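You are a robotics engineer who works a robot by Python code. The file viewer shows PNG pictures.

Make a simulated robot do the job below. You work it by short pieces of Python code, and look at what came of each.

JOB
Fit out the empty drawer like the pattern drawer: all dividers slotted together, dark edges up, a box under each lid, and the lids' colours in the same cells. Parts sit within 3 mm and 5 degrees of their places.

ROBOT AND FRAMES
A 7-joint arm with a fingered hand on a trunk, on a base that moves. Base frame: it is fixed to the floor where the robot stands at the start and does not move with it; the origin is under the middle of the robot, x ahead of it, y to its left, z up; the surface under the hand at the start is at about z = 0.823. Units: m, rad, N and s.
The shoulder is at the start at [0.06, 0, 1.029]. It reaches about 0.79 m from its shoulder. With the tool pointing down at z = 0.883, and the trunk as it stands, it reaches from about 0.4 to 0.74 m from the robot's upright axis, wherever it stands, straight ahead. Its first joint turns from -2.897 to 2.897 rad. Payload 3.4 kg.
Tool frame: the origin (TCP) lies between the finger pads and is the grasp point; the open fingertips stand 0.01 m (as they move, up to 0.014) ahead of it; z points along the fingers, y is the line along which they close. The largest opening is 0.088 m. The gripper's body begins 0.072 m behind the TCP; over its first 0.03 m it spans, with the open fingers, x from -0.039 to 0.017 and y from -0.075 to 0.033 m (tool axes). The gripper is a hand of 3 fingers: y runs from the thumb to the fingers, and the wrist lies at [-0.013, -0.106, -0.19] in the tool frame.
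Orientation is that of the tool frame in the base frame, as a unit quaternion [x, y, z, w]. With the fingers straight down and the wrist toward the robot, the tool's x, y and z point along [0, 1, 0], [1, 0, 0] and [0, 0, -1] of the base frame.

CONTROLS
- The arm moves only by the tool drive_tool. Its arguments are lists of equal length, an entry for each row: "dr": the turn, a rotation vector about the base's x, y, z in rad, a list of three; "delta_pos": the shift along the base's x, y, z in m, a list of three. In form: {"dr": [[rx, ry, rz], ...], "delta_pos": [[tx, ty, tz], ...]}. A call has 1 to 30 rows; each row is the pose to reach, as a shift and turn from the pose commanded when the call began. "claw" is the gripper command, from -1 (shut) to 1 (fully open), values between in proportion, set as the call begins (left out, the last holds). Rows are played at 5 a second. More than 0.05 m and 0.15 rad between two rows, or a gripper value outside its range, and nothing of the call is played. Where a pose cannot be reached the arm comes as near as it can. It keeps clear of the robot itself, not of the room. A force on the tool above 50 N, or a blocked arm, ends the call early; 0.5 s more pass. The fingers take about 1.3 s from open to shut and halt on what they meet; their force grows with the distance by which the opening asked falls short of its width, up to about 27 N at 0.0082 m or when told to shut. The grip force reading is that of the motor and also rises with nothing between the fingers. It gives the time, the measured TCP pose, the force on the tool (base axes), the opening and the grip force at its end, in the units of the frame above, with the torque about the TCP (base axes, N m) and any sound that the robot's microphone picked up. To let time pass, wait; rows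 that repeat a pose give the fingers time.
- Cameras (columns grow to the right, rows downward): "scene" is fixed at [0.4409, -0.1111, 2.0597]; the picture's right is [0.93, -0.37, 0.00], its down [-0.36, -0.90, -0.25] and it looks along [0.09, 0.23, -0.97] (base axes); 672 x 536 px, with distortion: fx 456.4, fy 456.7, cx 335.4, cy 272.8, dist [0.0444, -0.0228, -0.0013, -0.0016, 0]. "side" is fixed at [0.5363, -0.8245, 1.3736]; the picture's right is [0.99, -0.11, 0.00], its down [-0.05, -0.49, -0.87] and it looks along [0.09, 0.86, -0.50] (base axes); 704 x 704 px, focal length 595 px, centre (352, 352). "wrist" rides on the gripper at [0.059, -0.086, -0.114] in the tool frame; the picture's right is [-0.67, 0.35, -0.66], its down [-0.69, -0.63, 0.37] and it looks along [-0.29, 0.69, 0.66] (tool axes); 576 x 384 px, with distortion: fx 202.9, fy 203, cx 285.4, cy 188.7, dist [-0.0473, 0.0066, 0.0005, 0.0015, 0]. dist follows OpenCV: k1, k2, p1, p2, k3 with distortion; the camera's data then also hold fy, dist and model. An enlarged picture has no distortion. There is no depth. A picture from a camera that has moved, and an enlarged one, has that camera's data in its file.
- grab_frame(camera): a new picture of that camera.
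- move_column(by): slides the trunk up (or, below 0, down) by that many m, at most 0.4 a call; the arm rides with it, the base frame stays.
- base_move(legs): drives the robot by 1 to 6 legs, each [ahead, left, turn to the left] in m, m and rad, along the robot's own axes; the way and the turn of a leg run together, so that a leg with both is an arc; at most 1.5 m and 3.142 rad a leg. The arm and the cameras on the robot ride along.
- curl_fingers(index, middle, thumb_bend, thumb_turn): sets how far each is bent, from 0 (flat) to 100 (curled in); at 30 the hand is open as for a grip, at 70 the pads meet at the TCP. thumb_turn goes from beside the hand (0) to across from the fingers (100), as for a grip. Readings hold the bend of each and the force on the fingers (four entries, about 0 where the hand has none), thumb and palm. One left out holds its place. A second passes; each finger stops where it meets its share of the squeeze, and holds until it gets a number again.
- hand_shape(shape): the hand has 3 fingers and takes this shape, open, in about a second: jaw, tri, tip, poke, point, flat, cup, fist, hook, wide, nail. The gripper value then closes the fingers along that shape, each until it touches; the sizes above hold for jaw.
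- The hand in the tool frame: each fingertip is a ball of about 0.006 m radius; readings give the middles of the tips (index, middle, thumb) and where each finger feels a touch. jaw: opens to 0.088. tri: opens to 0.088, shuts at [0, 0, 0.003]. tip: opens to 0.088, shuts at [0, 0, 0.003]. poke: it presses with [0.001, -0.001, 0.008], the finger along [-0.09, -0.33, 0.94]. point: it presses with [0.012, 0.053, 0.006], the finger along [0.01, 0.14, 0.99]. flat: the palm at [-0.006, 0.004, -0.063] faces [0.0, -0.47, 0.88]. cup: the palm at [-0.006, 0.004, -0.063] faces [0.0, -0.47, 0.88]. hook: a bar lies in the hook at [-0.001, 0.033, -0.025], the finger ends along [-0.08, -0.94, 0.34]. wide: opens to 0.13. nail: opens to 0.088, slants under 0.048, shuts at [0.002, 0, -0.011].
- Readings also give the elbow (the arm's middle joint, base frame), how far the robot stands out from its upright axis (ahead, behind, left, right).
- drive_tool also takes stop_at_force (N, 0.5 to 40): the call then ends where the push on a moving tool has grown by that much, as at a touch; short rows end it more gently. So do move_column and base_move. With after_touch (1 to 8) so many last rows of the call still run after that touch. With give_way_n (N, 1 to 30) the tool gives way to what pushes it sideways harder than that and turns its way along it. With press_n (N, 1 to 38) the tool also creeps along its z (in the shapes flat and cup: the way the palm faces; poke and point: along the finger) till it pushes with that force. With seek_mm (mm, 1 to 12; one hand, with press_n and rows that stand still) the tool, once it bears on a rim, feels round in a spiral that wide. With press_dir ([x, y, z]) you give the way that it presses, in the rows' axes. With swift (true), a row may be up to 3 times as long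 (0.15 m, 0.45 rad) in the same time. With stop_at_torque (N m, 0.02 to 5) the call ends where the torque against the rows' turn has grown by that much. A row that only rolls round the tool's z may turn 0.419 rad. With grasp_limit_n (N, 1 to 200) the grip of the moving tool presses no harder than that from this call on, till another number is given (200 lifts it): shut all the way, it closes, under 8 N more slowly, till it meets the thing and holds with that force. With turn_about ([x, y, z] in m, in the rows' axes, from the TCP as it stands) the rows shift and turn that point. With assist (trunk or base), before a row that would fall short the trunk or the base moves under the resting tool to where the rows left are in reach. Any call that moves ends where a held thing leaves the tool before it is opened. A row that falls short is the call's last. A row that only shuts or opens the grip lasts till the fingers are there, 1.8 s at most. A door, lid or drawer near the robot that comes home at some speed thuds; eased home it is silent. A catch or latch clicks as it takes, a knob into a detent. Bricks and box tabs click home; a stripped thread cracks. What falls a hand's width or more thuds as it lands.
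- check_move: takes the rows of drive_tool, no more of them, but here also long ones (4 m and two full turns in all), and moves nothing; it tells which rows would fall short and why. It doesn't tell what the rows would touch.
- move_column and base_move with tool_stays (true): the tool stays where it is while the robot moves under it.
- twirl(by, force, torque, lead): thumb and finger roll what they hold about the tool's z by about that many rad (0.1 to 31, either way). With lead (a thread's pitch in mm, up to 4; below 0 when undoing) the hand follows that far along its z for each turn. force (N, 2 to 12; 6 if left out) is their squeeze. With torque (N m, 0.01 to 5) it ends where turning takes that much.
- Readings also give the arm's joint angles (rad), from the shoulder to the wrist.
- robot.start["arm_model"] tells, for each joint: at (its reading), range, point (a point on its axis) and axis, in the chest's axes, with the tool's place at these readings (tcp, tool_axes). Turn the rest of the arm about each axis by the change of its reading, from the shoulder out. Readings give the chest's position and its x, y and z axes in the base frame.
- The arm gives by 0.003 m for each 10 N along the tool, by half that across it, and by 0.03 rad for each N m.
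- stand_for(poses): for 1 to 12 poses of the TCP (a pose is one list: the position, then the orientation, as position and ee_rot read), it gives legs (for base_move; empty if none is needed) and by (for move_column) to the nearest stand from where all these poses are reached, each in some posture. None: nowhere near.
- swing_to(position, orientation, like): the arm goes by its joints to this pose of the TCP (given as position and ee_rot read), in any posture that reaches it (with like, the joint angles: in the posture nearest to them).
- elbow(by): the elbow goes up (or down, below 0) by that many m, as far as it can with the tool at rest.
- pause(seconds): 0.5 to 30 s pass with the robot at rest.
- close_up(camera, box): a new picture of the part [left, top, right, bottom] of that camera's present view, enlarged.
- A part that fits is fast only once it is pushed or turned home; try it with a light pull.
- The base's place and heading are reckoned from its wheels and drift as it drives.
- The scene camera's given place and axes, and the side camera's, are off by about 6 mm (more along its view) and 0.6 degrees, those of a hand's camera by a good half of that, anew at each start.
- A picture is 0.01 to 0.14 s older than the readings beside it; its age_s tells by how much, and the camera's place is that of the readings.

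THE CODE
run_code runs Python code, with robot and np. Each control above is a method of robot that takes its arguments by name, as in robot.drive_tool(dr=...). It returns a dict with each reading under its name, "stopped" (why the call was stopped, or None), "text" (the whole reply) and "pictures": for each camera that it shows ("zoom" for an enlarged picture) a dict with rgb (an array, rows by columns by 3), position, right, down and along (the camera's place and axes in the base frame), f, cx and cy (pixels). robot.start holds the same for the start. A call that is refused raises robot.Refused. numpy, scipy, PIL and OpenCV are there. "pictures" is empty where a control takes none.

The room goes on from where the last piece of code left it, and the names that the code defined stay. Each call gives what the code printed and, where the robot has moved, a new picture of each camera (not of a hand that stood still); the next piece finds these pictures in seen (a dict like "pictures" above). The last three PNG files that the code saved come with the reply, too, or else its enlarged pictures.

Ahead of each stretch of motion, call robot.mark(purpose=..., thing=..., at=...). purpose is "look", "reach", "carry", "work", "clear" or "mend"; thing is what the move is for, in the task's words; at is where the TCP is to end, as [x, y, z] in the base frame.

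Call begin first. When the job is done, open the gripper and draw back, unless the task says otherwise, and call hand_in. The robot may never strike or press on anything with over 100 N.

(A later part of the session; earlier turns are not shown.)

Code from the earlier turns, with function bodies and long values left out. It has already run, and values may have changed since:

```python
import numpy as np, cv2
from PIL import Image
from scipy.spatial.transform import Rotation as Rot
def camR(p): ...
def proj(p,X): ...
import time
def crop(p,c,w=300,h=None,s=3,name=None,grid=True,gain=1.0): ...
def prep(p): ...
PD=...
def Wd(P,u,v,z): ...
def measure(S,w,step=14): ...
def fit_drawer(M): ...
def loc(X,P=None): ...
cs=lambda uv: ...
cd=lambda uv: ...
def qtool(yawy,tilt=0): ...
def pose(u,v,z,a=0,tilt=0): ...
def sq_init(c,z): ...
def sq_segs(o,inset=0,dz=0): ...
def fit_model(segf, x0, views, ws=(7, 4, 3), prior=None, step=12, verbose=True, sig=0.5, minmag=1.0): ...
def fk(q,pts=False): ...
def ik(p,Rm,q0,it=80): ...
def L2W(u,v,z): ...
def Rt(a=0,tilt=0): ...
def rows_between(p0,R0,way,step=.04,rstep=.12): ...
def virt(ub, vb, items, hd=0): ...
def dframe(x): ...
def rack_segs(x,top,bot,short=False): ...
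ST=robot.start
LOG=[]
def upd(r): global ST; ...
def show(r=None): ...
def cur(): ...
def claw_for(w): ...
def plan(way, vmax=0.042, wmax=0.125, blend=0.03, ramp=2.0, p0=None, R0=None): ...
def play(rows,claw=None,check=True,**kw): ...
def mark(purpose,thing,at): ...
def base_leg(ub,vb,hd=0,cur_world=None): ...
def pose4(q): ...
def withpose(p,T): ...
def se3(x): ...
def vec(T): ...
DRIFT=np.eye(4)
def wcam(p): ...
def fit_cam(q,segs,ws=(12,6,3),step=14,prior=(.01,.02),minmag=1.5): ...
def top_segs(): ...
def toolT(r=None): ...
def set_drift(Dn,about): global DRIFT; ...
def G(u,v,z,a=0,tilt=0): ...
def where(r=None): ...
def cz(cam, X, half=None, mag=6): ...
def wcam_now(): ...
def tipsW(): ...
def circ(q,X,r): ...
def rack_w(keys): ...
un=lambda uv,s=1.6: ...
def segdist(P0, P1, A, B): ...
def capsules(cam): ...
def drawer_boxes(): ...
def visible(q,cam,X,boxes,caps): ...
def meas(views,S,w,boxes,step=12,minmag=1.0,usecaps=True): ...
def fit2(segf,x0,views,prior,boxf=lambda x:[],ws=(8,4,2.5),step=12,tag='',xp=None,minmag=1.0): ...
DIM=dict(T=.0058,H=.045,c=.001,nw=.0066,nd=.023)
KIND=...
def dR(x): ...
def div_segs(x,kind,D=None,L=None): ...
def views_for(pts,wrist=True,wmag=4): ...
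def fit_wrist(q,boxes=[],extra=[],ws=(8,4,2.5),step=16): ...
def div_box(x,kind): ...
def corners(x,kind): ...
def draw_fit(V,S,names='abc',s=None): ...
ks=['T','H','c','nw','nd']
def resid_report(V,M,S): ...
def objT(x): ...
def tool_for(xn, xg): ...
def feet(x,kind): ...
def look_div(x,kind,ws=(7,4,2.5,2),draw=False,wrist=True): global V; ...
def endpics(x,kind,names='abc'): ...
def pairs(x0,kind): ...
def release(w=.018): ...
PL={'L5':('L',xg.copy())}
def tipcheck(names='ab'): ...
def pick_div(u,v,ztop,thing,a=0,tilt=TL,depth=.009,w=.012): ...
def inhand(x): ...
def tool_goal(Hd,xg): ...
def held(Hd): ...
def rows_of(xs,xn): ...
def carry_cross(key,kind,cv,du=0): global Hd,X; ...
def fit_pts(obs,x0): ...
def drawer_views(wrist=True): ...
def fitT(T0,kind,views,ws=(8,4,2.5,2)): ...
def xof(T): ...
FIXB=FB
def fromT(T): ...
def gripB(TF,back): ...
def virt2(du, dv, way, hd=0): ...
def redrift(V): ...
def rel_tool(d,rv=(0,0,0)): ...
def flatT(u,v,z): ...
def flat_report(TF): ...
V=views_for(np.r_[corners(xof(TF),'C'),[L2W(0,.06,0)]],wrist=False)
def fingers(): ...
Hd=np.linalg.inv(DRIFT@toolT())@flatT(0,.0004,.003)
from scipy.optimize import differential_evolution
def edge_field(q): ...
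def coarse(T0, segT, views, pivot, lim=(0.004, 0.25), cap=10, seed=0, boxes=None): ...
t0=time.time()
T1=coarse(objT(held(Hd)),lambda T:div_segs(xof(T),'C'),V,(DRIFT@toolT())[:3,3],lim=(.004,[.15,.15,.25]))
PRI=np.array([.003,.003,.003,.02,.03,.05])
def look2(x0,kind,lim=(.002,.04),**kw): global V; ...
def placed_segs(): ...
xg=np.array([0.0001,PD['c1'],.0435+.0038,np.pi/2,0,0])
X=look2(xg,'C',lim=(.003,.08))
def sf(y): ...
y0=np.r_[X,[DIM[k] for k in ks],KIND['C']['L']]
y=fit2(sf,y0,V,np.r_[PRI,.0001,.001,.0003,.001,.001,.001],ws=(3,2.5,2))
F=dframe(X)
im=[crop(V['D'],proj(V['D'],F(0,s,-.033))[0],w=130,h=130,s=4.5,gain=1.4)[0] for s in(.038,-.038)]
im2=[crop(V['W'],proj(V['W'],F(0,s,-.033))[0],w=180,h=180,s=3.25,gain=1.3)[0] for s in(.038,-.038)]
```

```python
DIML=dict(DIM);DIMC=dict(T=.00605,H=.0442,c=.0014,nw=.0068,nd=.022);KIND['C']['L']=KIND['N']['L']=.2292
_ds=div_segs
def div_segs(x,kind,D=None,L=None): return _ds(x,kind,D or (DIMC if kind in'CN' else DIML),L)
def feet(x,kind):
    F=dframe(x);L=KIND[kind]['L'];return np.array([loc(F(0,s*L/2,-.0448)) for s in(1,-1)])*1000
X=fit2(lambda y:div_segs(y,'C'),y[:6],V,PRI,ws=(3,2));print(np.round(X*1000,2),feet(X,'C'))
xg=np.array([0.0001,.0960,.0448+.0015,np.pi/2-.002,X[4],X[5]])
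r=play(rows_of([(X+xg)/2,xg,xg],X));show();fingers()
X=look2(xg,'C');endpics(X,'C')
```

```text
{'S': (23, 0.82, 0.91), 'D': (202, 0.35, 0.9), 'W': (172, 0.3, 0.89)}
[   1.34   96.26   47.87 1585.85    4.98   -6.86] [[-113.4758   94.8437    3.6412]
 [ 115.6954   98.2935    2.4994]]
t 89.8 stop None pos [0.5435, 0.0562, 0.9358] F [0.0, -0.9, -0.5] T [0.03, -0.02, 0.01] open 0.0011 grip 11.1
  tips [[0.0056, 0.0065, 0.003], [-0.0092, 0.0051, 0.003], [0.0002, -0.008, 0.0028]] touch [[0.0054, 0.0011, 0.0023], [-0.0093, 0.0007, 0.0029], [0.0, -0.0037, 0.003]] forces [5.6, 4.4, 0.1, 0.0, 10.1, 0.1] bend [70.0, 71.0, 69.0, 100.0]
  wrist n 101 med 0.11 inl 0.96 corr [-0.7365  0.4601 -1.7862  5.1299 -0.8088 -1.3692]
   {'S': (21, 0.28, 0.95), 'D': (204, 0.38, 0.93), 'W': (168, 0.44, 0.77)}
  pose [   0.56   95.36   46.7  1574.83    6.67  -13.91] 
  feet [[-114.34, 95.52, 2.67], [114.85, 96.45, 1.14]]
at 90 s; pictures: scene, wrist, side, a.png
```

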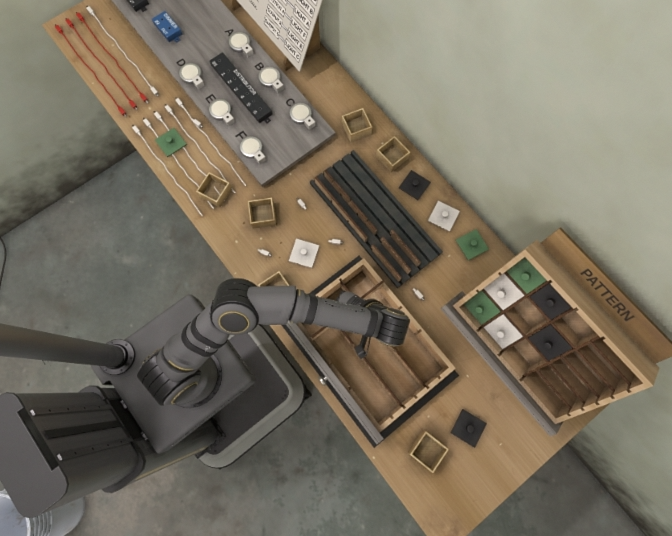

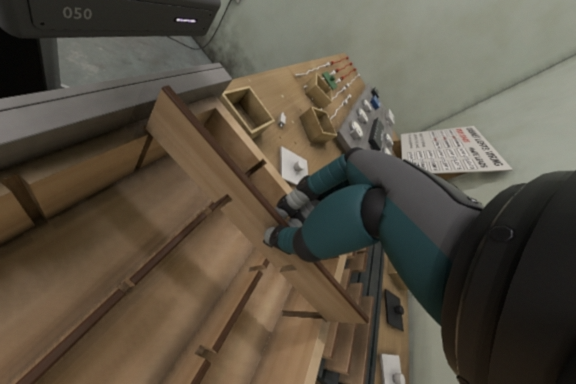

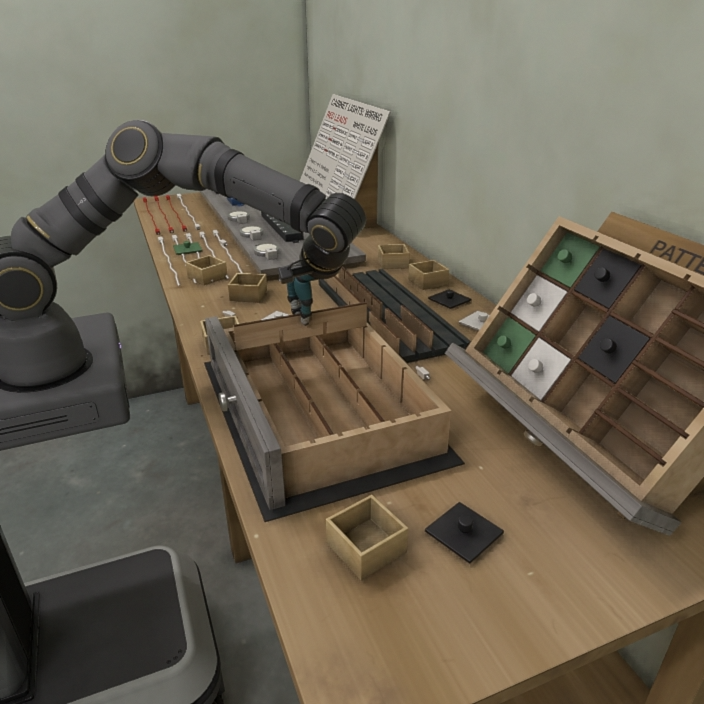

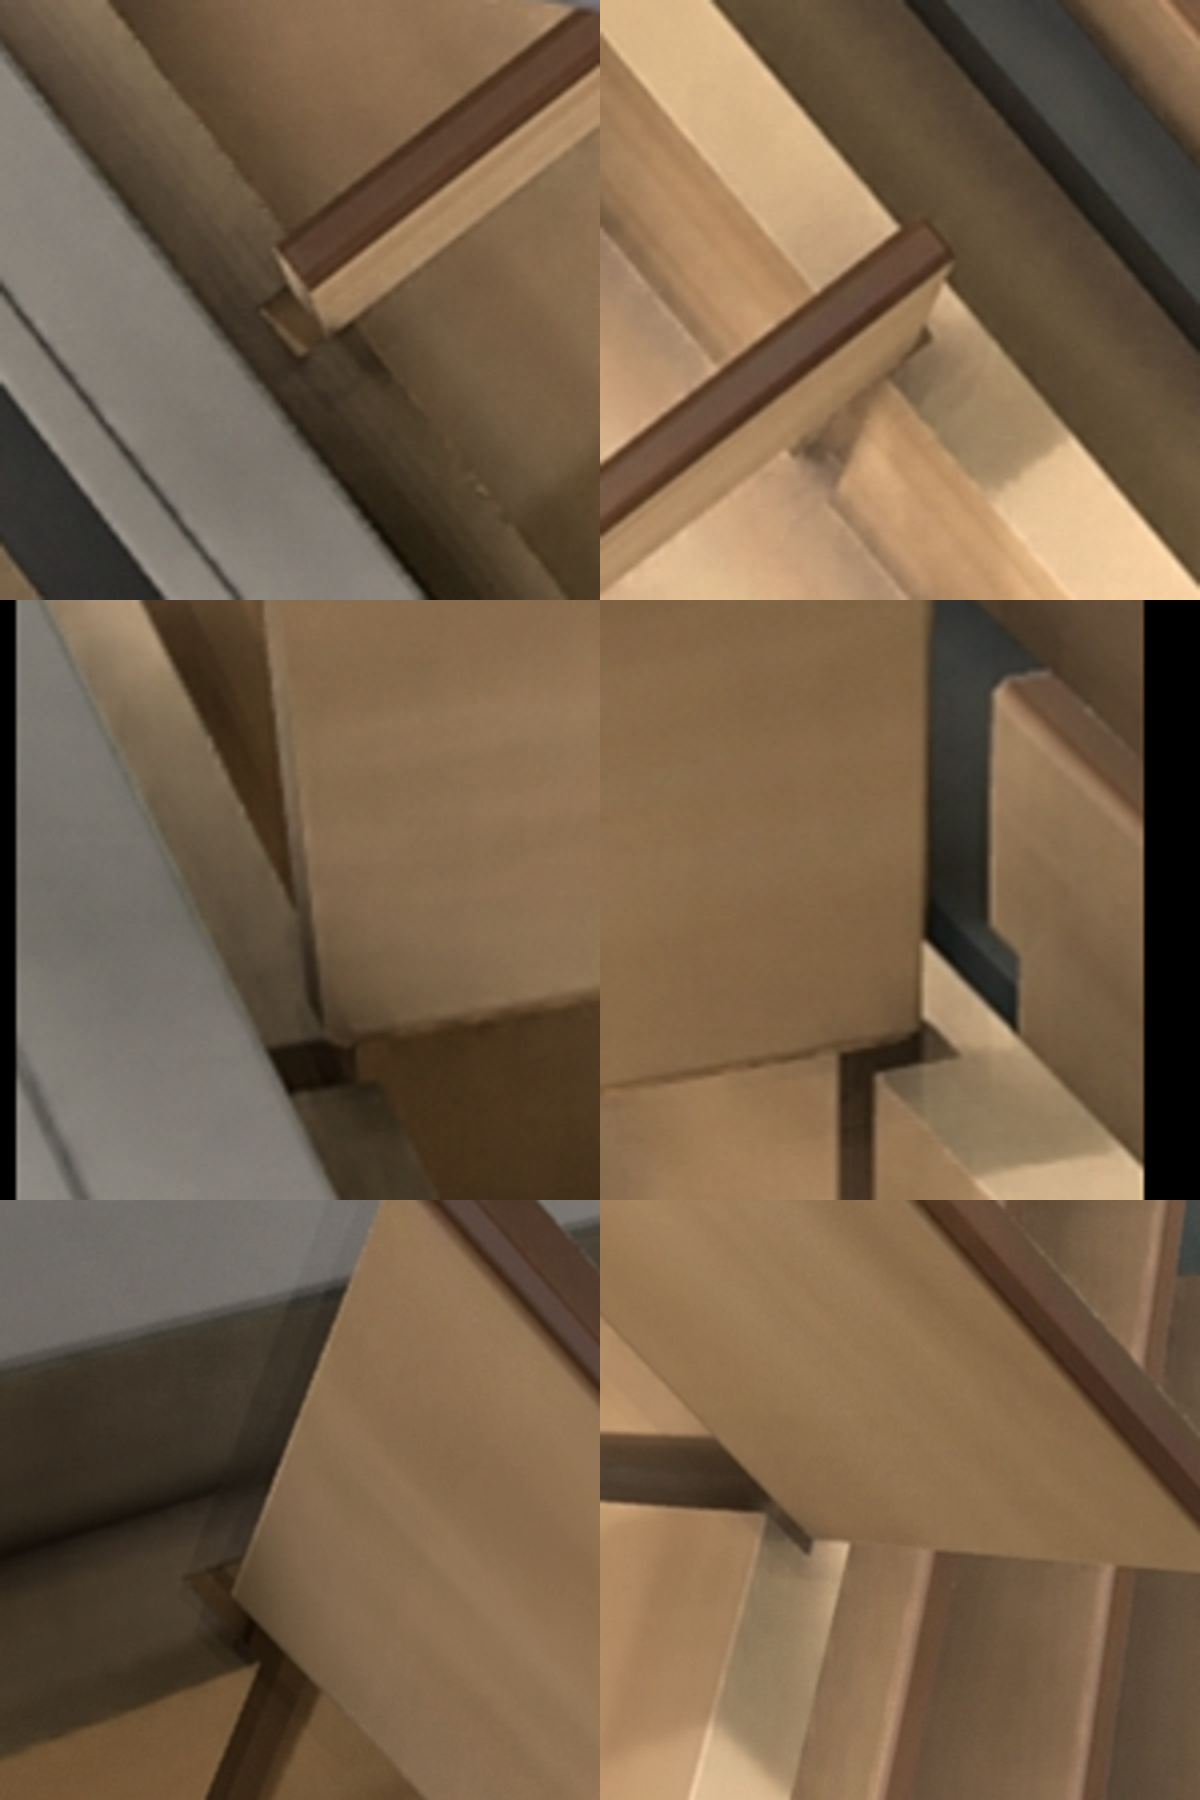

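```python
xg=X.copy();xg[2]-=.008;xg[3]-=.003;xg[0]-=.0002
r=play(plan([tool_for(X,xg)],vmax=.003),stop_at_force=3);show();fingers()
X=look2(xg,'C');endpics(X,'C')
```

```text
t 91.2 stop None pos [0.5426, 0.0552, 0.9271] F [0.0, 0.2, 0.3] T [0.02, -0.01, -0.02] open 0.0011 grip 11.3
  tips [[0.0047, 0.0063, 0.003], [-0.0093, 0.0037, 0.0016], [0.0002, -0.008, 0.0028]] touch [[0.0054, 0.0021, 0.0029], [-0.0093, 0.0008, 0.0026], [-0.0005, -0.0037, 0.0019]] forces [5.0, 5.4, 0.0, 0.1, 10.3, 0.0] bend [70.0, 71.0, 69.0, 100.0]
  wrist n 102 med 0.09 inl 0.97 corr [-2.1224  0.7494 -0.6088  0.6546 -0.6477 -0.6344]
   {'S': (25, 0.3, 0.96), 'D': (193, 0.35, 0.93), 'W': (156, 0.32, 0.88)}
  pose [  -0.47   95.49   38.33 1568.64  -48.52  -19.1 ] 
  feet [[-112.76, 96.59, -11.97], [116.17, 96.09, -0.85]]
at 91 s; pictures: scene, wrist, side, a.png
```

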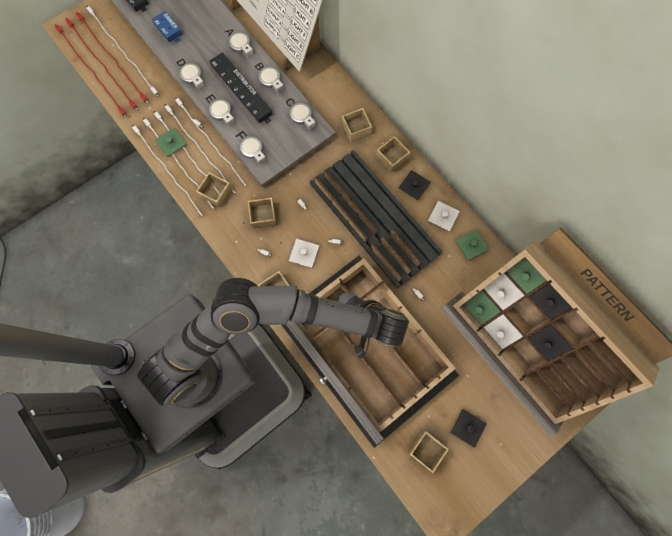

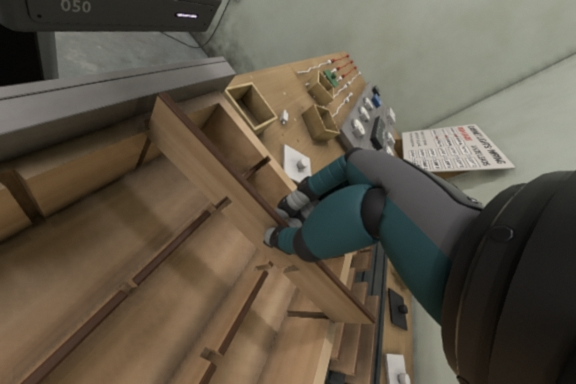

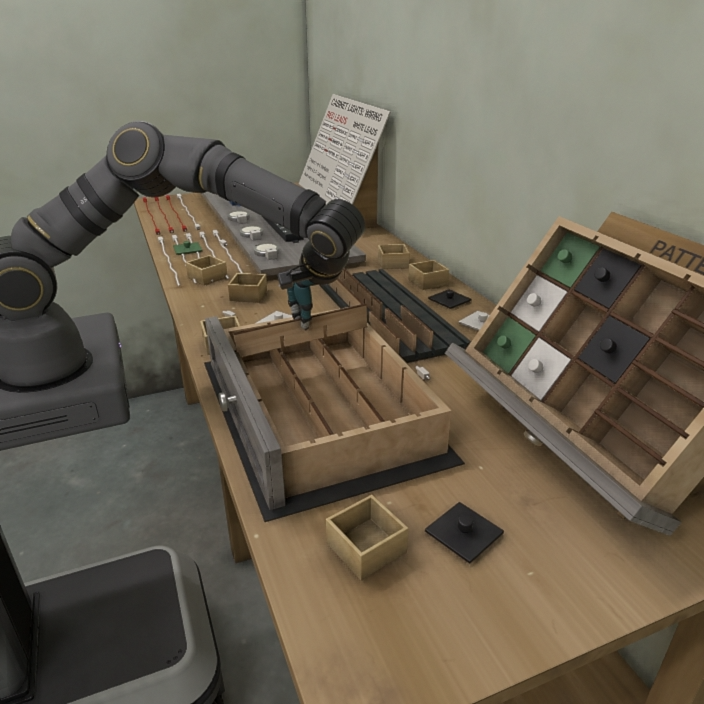

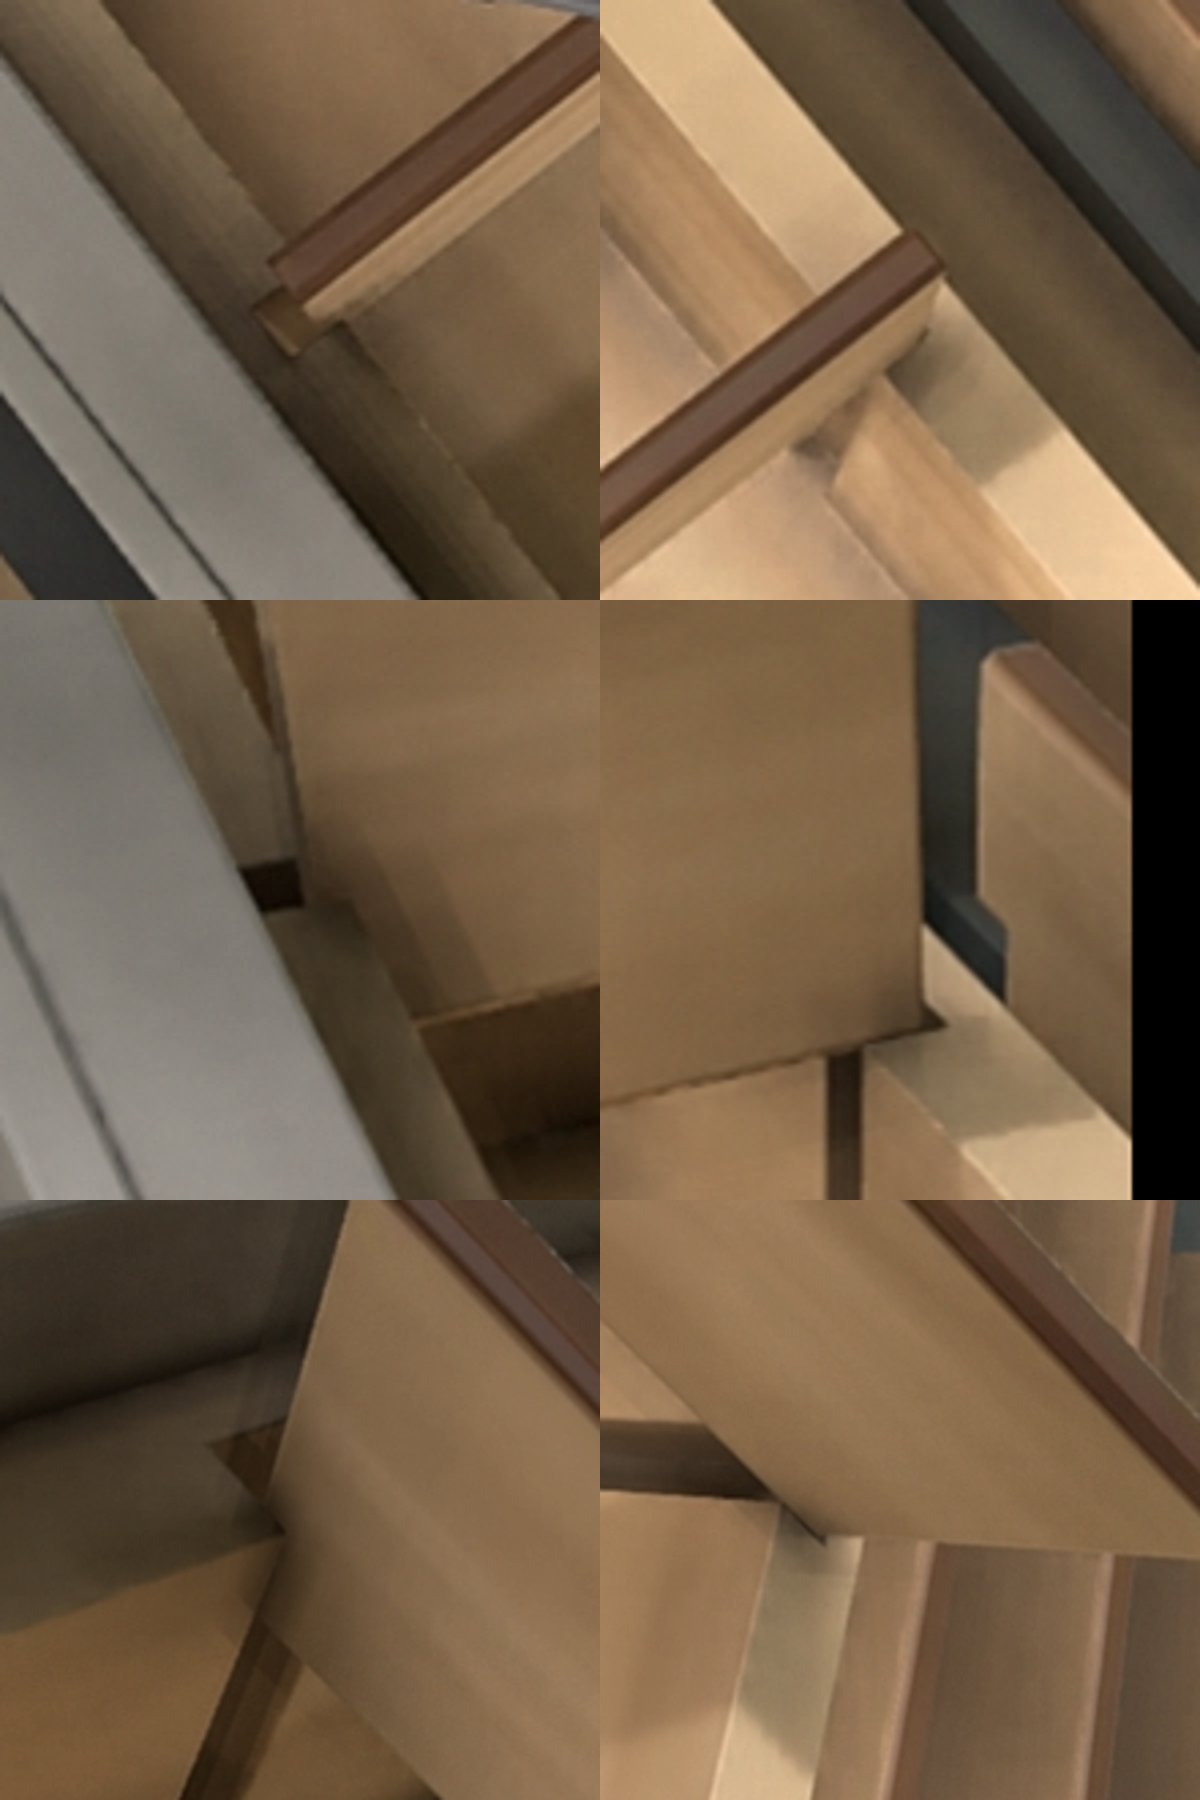

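```python
xg=np.array([.0001,.0957,X[2]-.005,np.pi/2,0,-.003])
x1=X.copy();x1[1]-=.0003
r=play(rows_of([x1,(x1*3+xg)/4,(x1+xg)/2,(x1+3*xg)/4,xg],X),stop_at_force=3);show();fingers()
X=look2(xg,'C',lim=(.002,[.1,.1,.04]));endpics(X,'C')
```

```text
t 92.7 stop None pos [0.5429, 0.0575, 0.9215] F [0.6, 0.8, -1.1] T [-0.01, -0.01, 0.0] open 0.0011 grip 10.8
  tips [[0.0047, 0.0063, 0.003], [-0.0093, 0.0037, 0.0016], [0.0002, -0.008, 0.0028]] touch [[0.0044, 0.002, 0.0029], [-0.0088, 0.001, 0.0017], [-0.0008, -0.0036, 0.0033]] forces [5.0, 5.3, 0.1, 0.1, 10.2, 0.1] bend [70.0, 71.0, 69.0, 100.0]
  wrist n 99 med 0.11 inl 0.96 corr [-2.2751  0.2543 -1.2023  0.0167 -3.864  -3.7904]
   {'S': (18, 0.75, 0.78), 'D': (192, 0.29, 0.95), 'W': (153, 0.23, 0.85)}
  pose [   0.17   95.83   33.46 1566.96    3.19  -21.02] 
  feet [[-114.57, 97.22, -10.96], [114.63, 96.34, -11.69]]
at 93 s; pictures: scene, wrist, side, a.png
```

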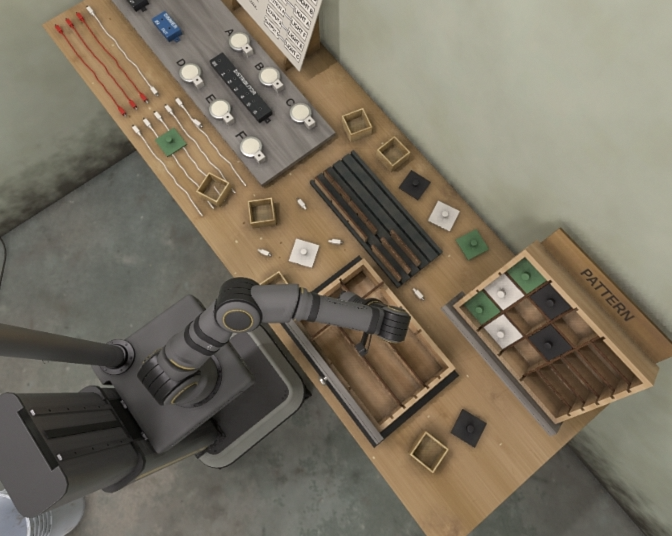

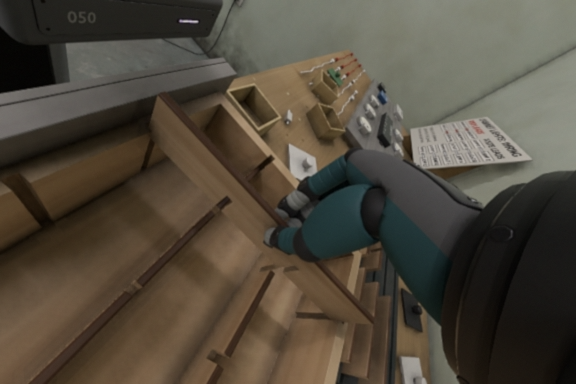

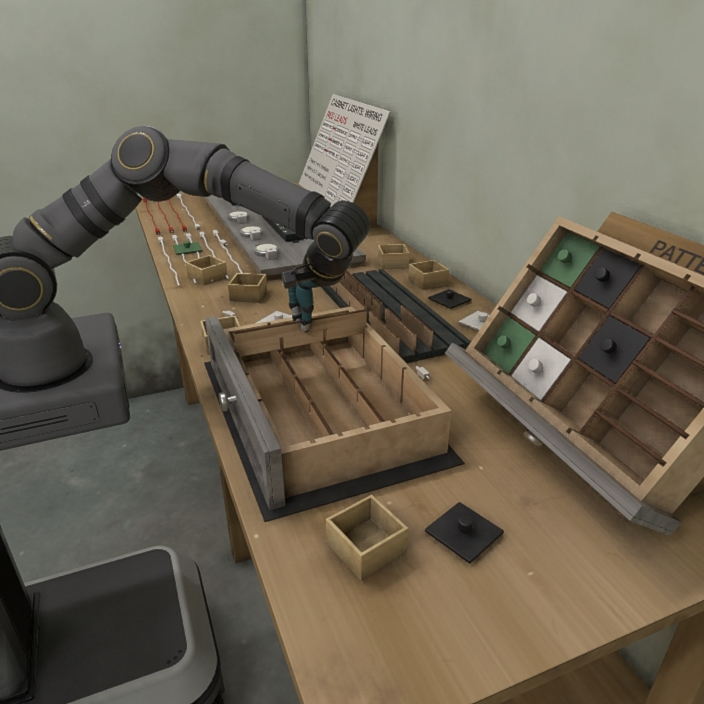

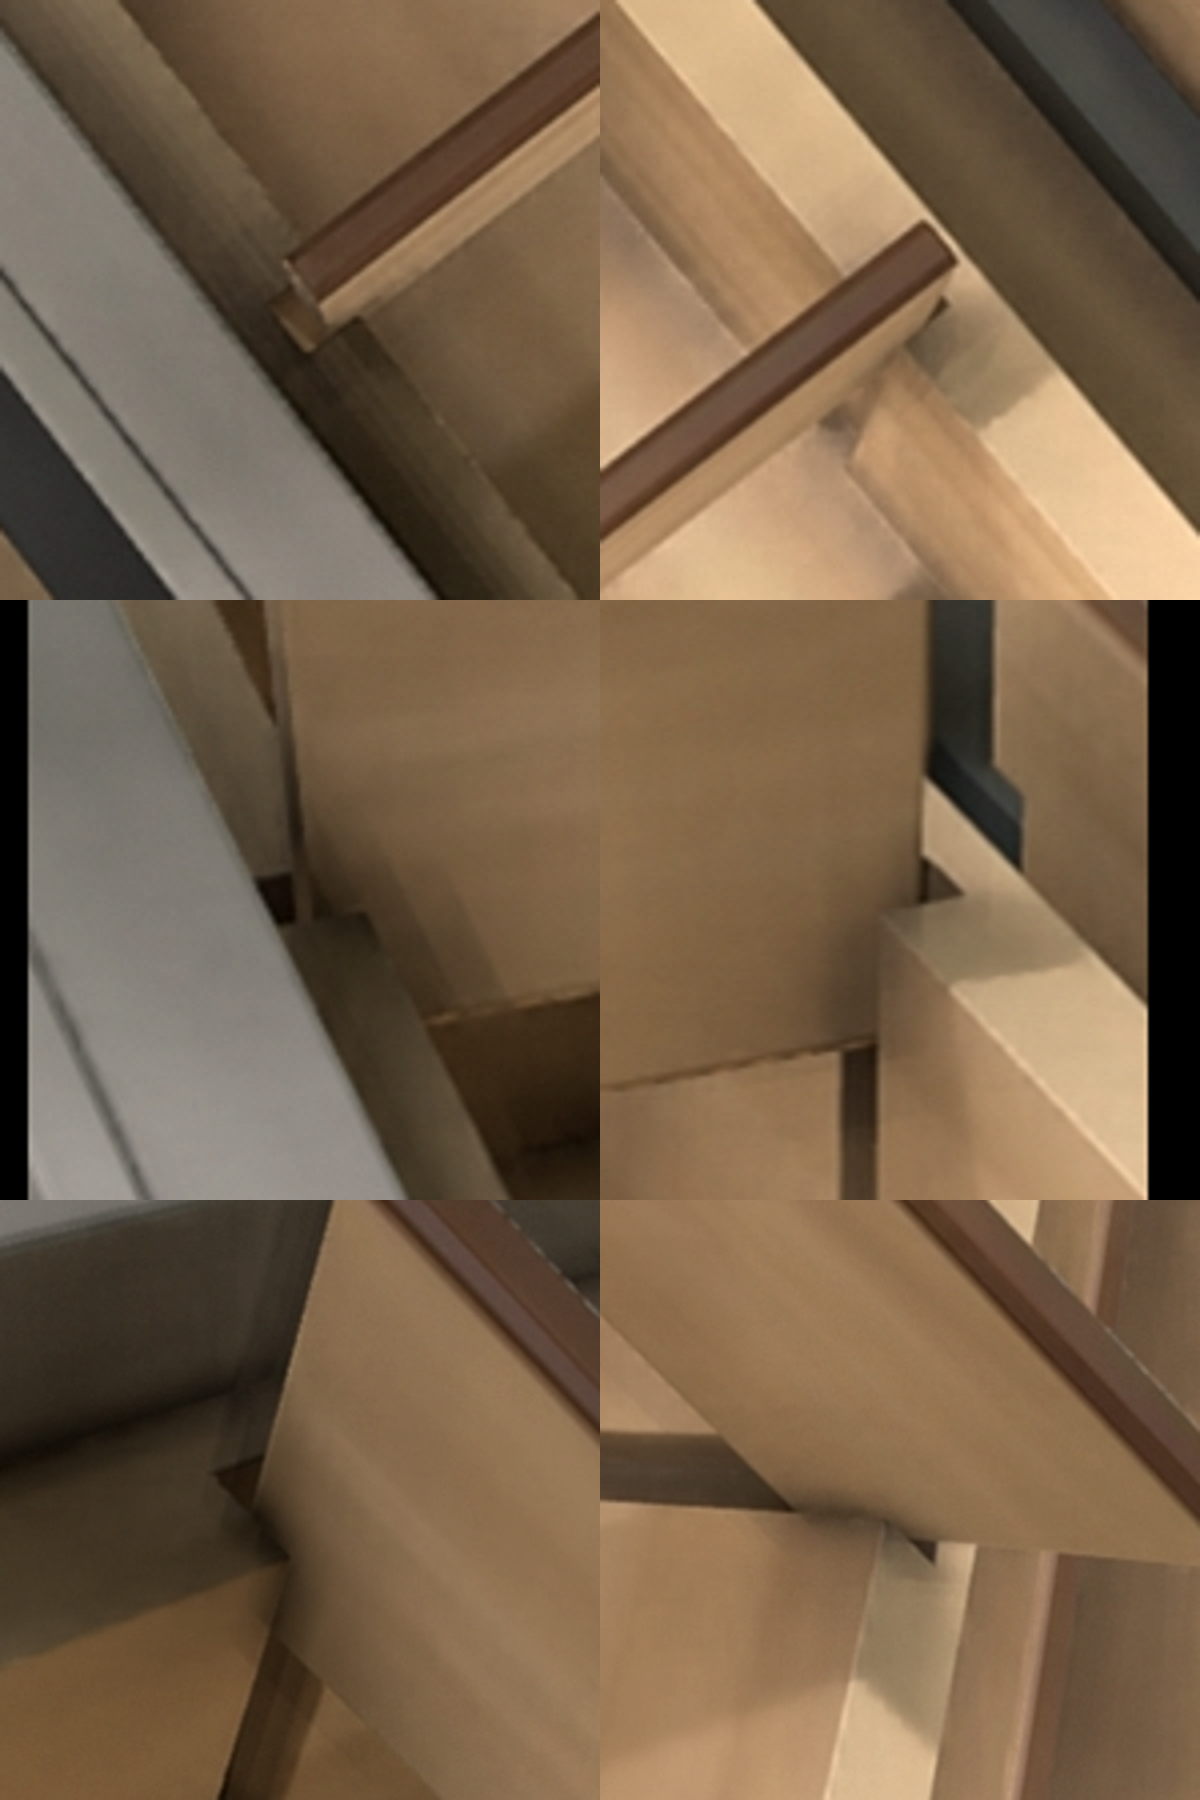

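```python
xg=X.copy();xg[0]=.0001;xg[2]=.0045;xg[4]=0;xg[5]=-.012
r=play(plan([tool_for(X,xg)],vmax=.005),stop_at_force=4);show();fingers()
X=look2(xg,'C',lim=(.002,[.05,.05,.02]));resid_report(V,fit2.M,fit2.S)
def notchpics(x,ss=(.038,-.038),hh=-.03):
    F=dframe(x)
    im=[crop(V['D'],proj(V['D'],F(0,s,hh))[0],w=170,h=170,s=600/170,gain=1.4)[0] for s in ss]
    im2=[crop(V['W'],proj(V['W'],F(0,s,hh))[0],w=240,h=240,s=2.5,gain=1.3)[0] for s in ss]
    Image.fromarray(np.concatenate([np.concatenate(im,1),np.concatenate(im2,1)],0)).save('a.png')
notchpics(X)
```

```text
t 94.7 stop None pos [0.5432, 0.0554, 0.8931] F [0.0, 0.6, 0.6] T [0.02, 0.0, 0.01] open 0.001 grip 11.0
  tips [[0.0047, 0.0063, 0.003], [-0.0094, 0.0047, 0.0019], [0.0002, -0.008, 0.0028]] touch [[0.005, 0.0025, 0.0037], [-0.009, 0.001, 0.0023], [-0.0012, -0.0042, 0.0036]] forces [5.3, 5.4, 0.1, 0.0, 10.3, 0.1] bend [70.0, 71.0, 69.0, 100.0]
  wrist n 106 med 0.18 inl 0.93 corr [-1.4966  1.367  -1.3465 -1.5246  1.2649  1.5038]
   {'S': (20, 0.49, 0.95), 'D': (164, 0.25, 0.89), 'W': (124, 0.19, 0.97)}
  pose [   0.12   95.77    4.91 1571.65    8.34   -4.86] 
  feet [[-114.85, 95.89, -38.93], [114.34, 96.09, -40.84]]
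S band0:-0.5(8) band13:-0.4(7) bot15:-0.8(4) endt28:-1.1(1)
D sil1:0.1(52) band13:-0.3(55) bot15:0.1(14) bot16:-0.0(16) bot17:0.1(14) notch19:-0.0(4) notch20:0.9(4) notch23:0.2(1) nceil24:0.6(1) nceil25:0.1(1) endt26:-0.2(1) endt28:-0.3(1)
W band0:0.1(15) band13:0.2(45) bot15:0.4(13) bot16:0.1(17) bot17:-0.3(29) notch20:-0.3(2) notch23:-1.4(1) nceil25:-0.6(2)
at 95 s; pictures: scene, wrist, side, a.png
```

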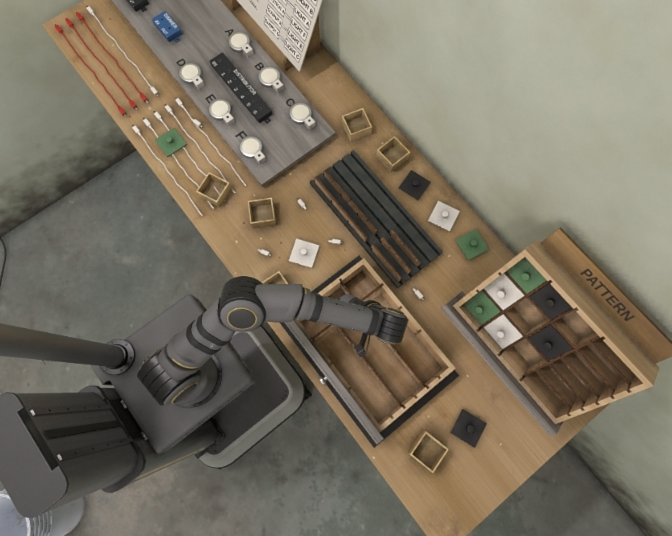

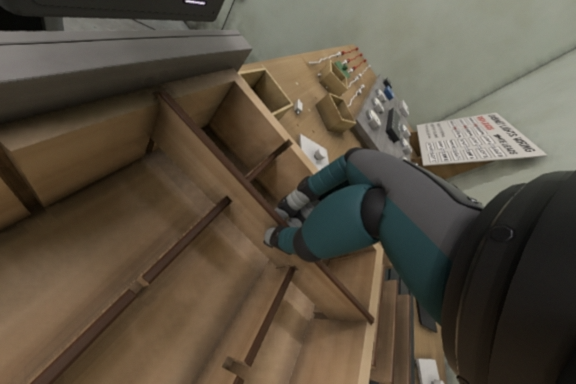

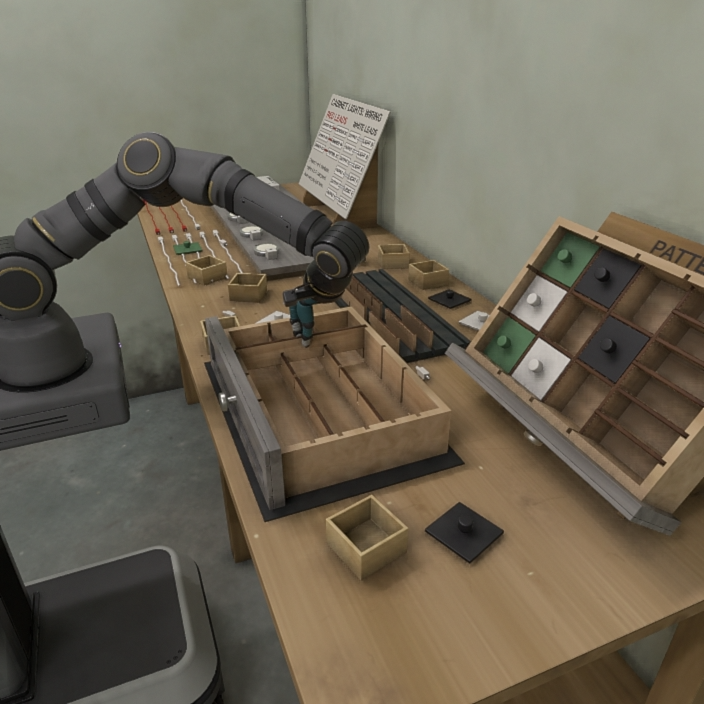

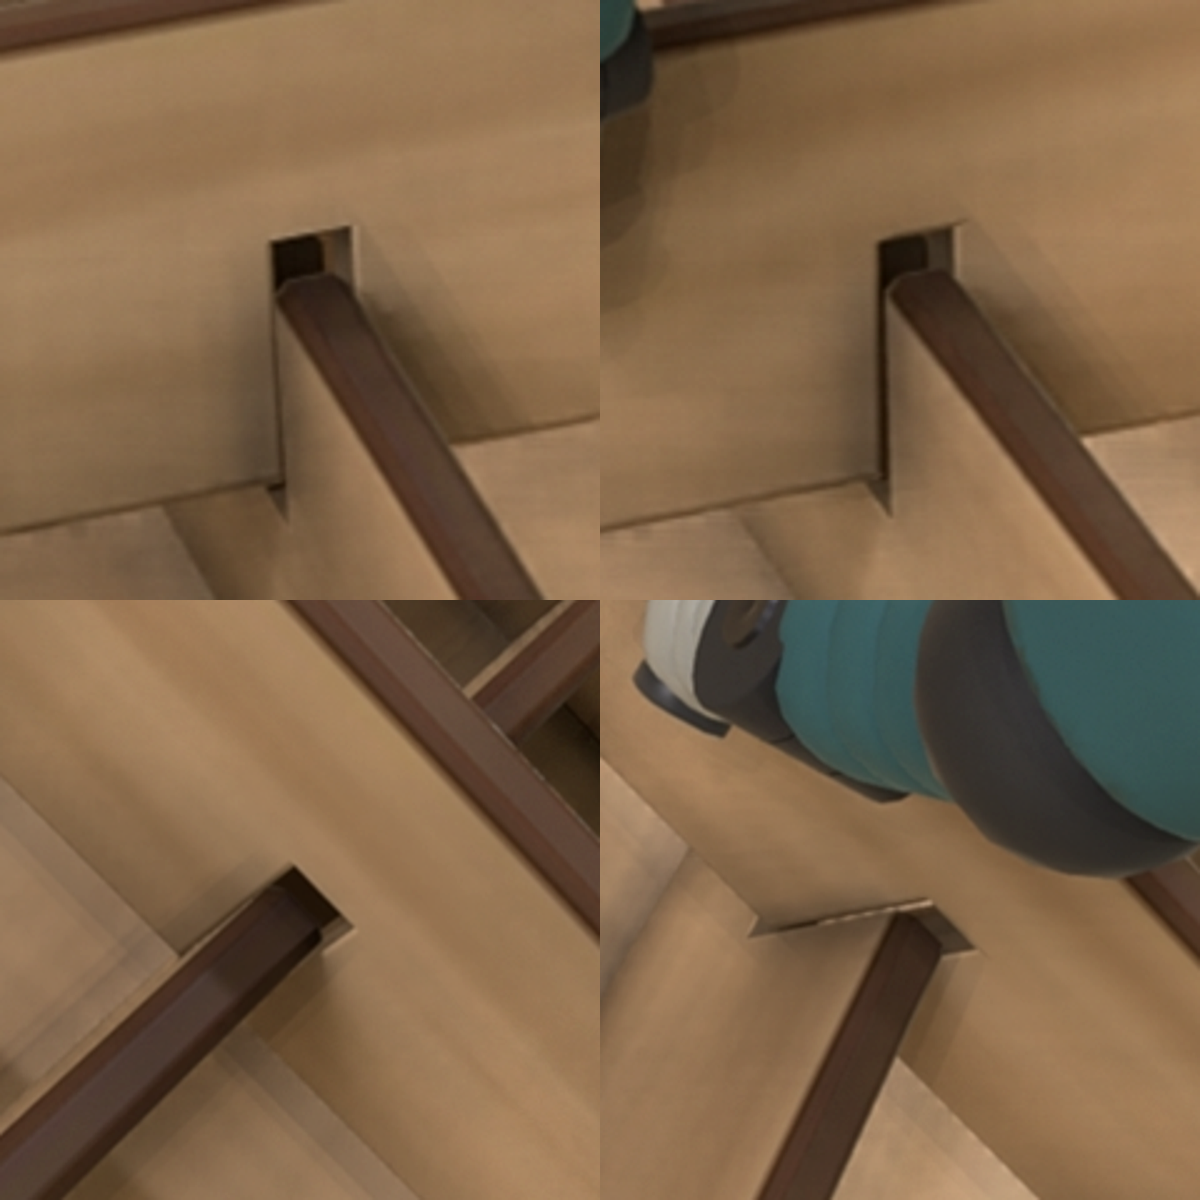

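```python
xg=X.copy();xg[0]=.0003;xg[1]+=.0001;xg[2]=-.0218;xg[4]=.002
x1=xg.copy();x1[2]=.002
r=play(plan([tool_for(X,x1),tool_for(X,xg)],vmax=.004,blend=.001),stop_at_force=5);show();fingers();print(where())
X=look2(held(inhand(X)) if False else np.r_[xg[:2],where()[0][2]+.0087,xg[3:]],'C',lim=(.002,[.08,.08,.02]));notchpics(X,hh=-.012)
```

```text
t 96.2 stop stopped in row 5: the force on the tool changed by as much as was asked; the commanded pose now lies on the row's line, as far along as the tool got pos [0.5432, 0.058, 0.8865] F [0.6, 1.3, -0.7] T [0.02, -0.01, -0.02] open 0.001 grip 11.1
  tips [[0.0047, 0.0063, 0.003], [-0.0094, 0.0047, 0.0019], [-0.0011, -0.0084, 0.0029]] touch [[0.005, 0.002, 0.0031], [-0.0093, 0.0006, 0.0022], [-0.0015, -0.0038, 0.0031]] forces [5.7, 5.9, 0.1, 0.0, 10.5, 0.0] bend [70.0, 71.0, 69.0, 100.0]
(array([ 0.0015,  0.0974, -0.0103]), array([0.0117, 0.0257, 1.6741]))
  wrist n 112 med 0.17 inl 0.88 corr [-1.7872  1.3285 -1.0879 -2.5328  0.2999  2.1061]
   {'S': (2, 0.93, 0.5), 'D': (159, 0.37, 0.82), 'W': (131, 0.17, 0.98)}
  pose [   1.77   96.4    -0.91 1573.08   45.77    0.7 ] 
  feet [[-114.75, 96.1, -40.42], [114.2, 96.62, -50.9]]
at 96 s; pictures: scene, wrist, side, a.png
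```

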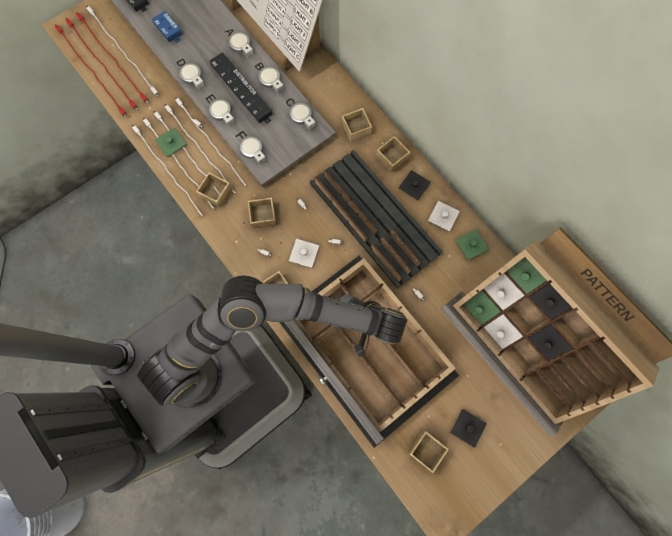

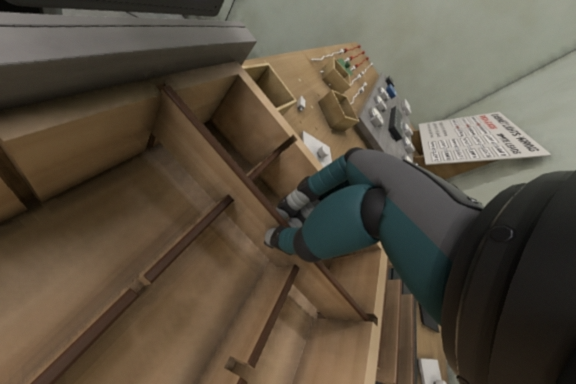

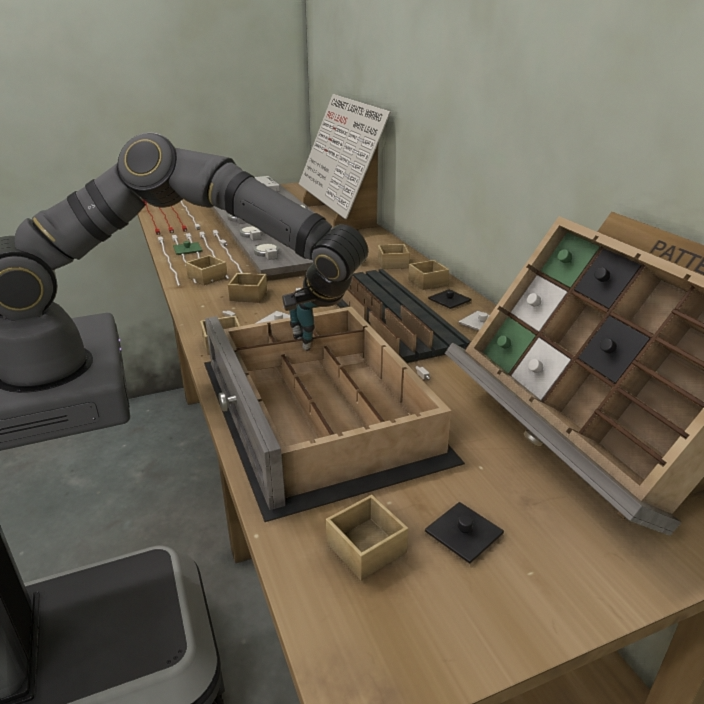

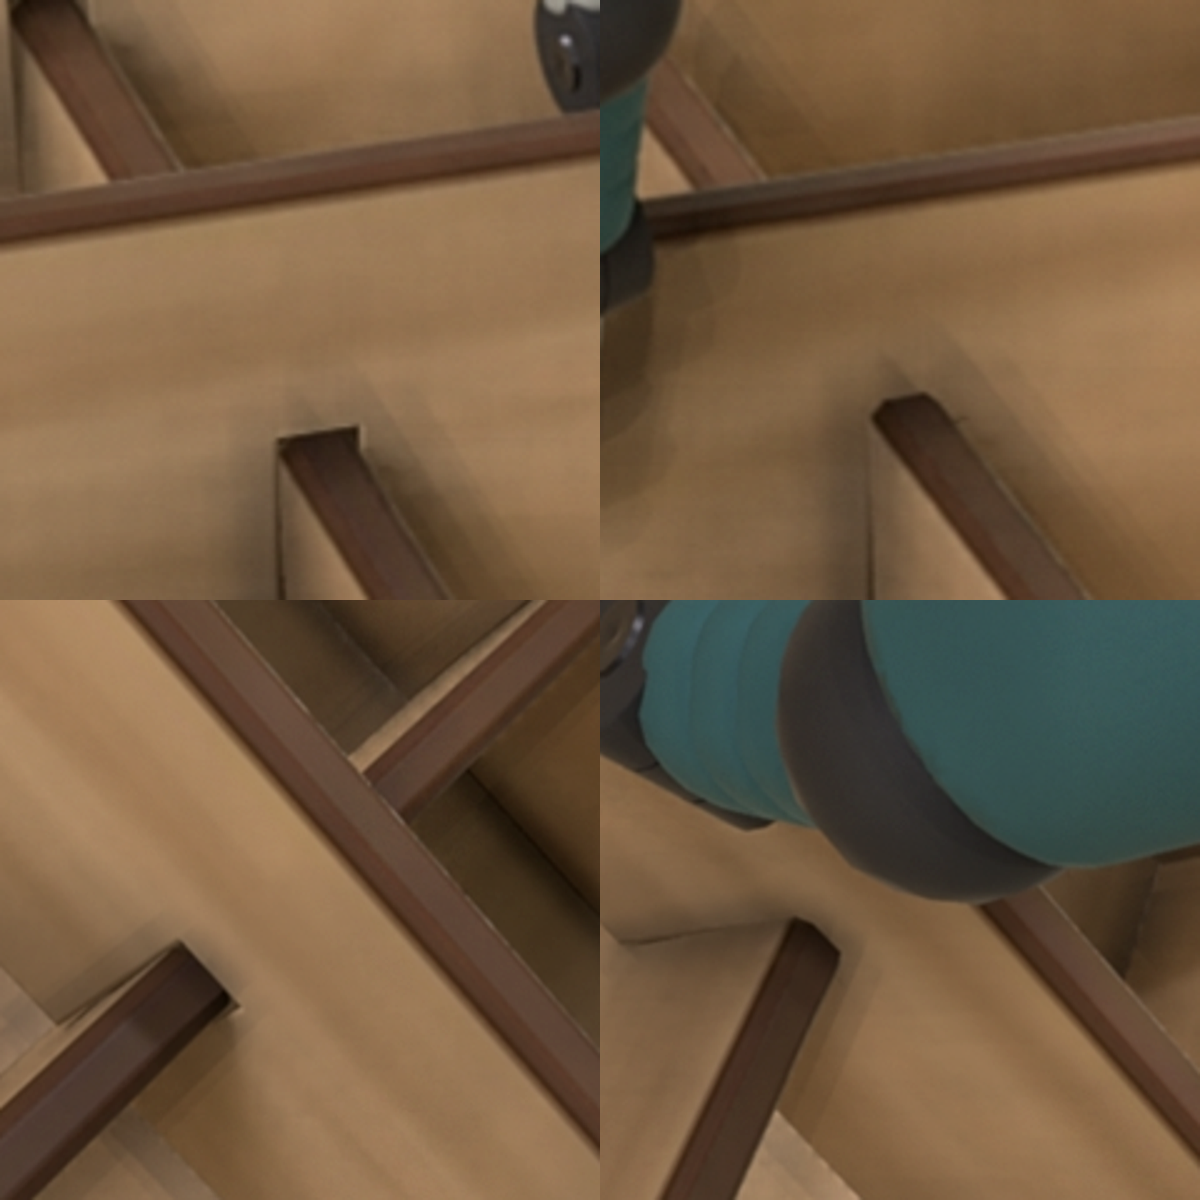

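```python
F=dframe(X)
ims=[]
for cam,mg in(('scene',6),('side',6),('wrist',6)):
    row=[]
    for uu in(-.113,.113):
        P=L2W(uu,PD['c1'],0);q=cz(cam,P,mag=mg)
        if cam=='wrist': q=withpose(q,pose4(V['W']))
        w=60 if cam=='scene' else 90 if cam=='side' else 130
        row.append(crop(q,proj(q,P)[0],w=w,h=w,s=540/w,gain=1.6 if uu<0 else 1.1)[0])
    ims.append(np.concatenate(row,1))
Image.fromarray(np.concatenate(ims,0)).save('a.png')
FB=FIXB;FIXB=div_box(X,'C')
for k in('L5','L4'):
    x=fit2(lambda y:div_segs(y,'L'),PL[k][1],V,PRI,ws=(3,2));print(k,np.round(x*1000,2))
FIXB=FB
print([ (l['time_s'],l['contact_force'],l.get('mean force')) for l in LOG[-6:]])
```

```text
{'S': (12, 0.85, 0.92), 'D': (109, 0.39, 0.82), 'W': (44, 0.46, 0.75)}
L5 [ 37.52  -0.71 -20.43  -0.01   5.21  -3.01]
   {'D': (109, 0.14, 0.97), 'W': (70, 0.79, 0.6)}
L4 [-37.66   0.37 -21.23  -1.37  -1.88  14.08]
[(89.1, [0.0, 0.2, 0.8], None), (89.8, [0.0, -0.9, -0.5], None), (91.2, [0.0, 0.2, 0.3], None), (92.7, [0.6, 0.8, -1.1], None), (94.7, [0.0, 0.6, 0.6], None), (96.2, [0.6, 1.3, -0.7], None)]
at 96 s; pictures: a.png
```

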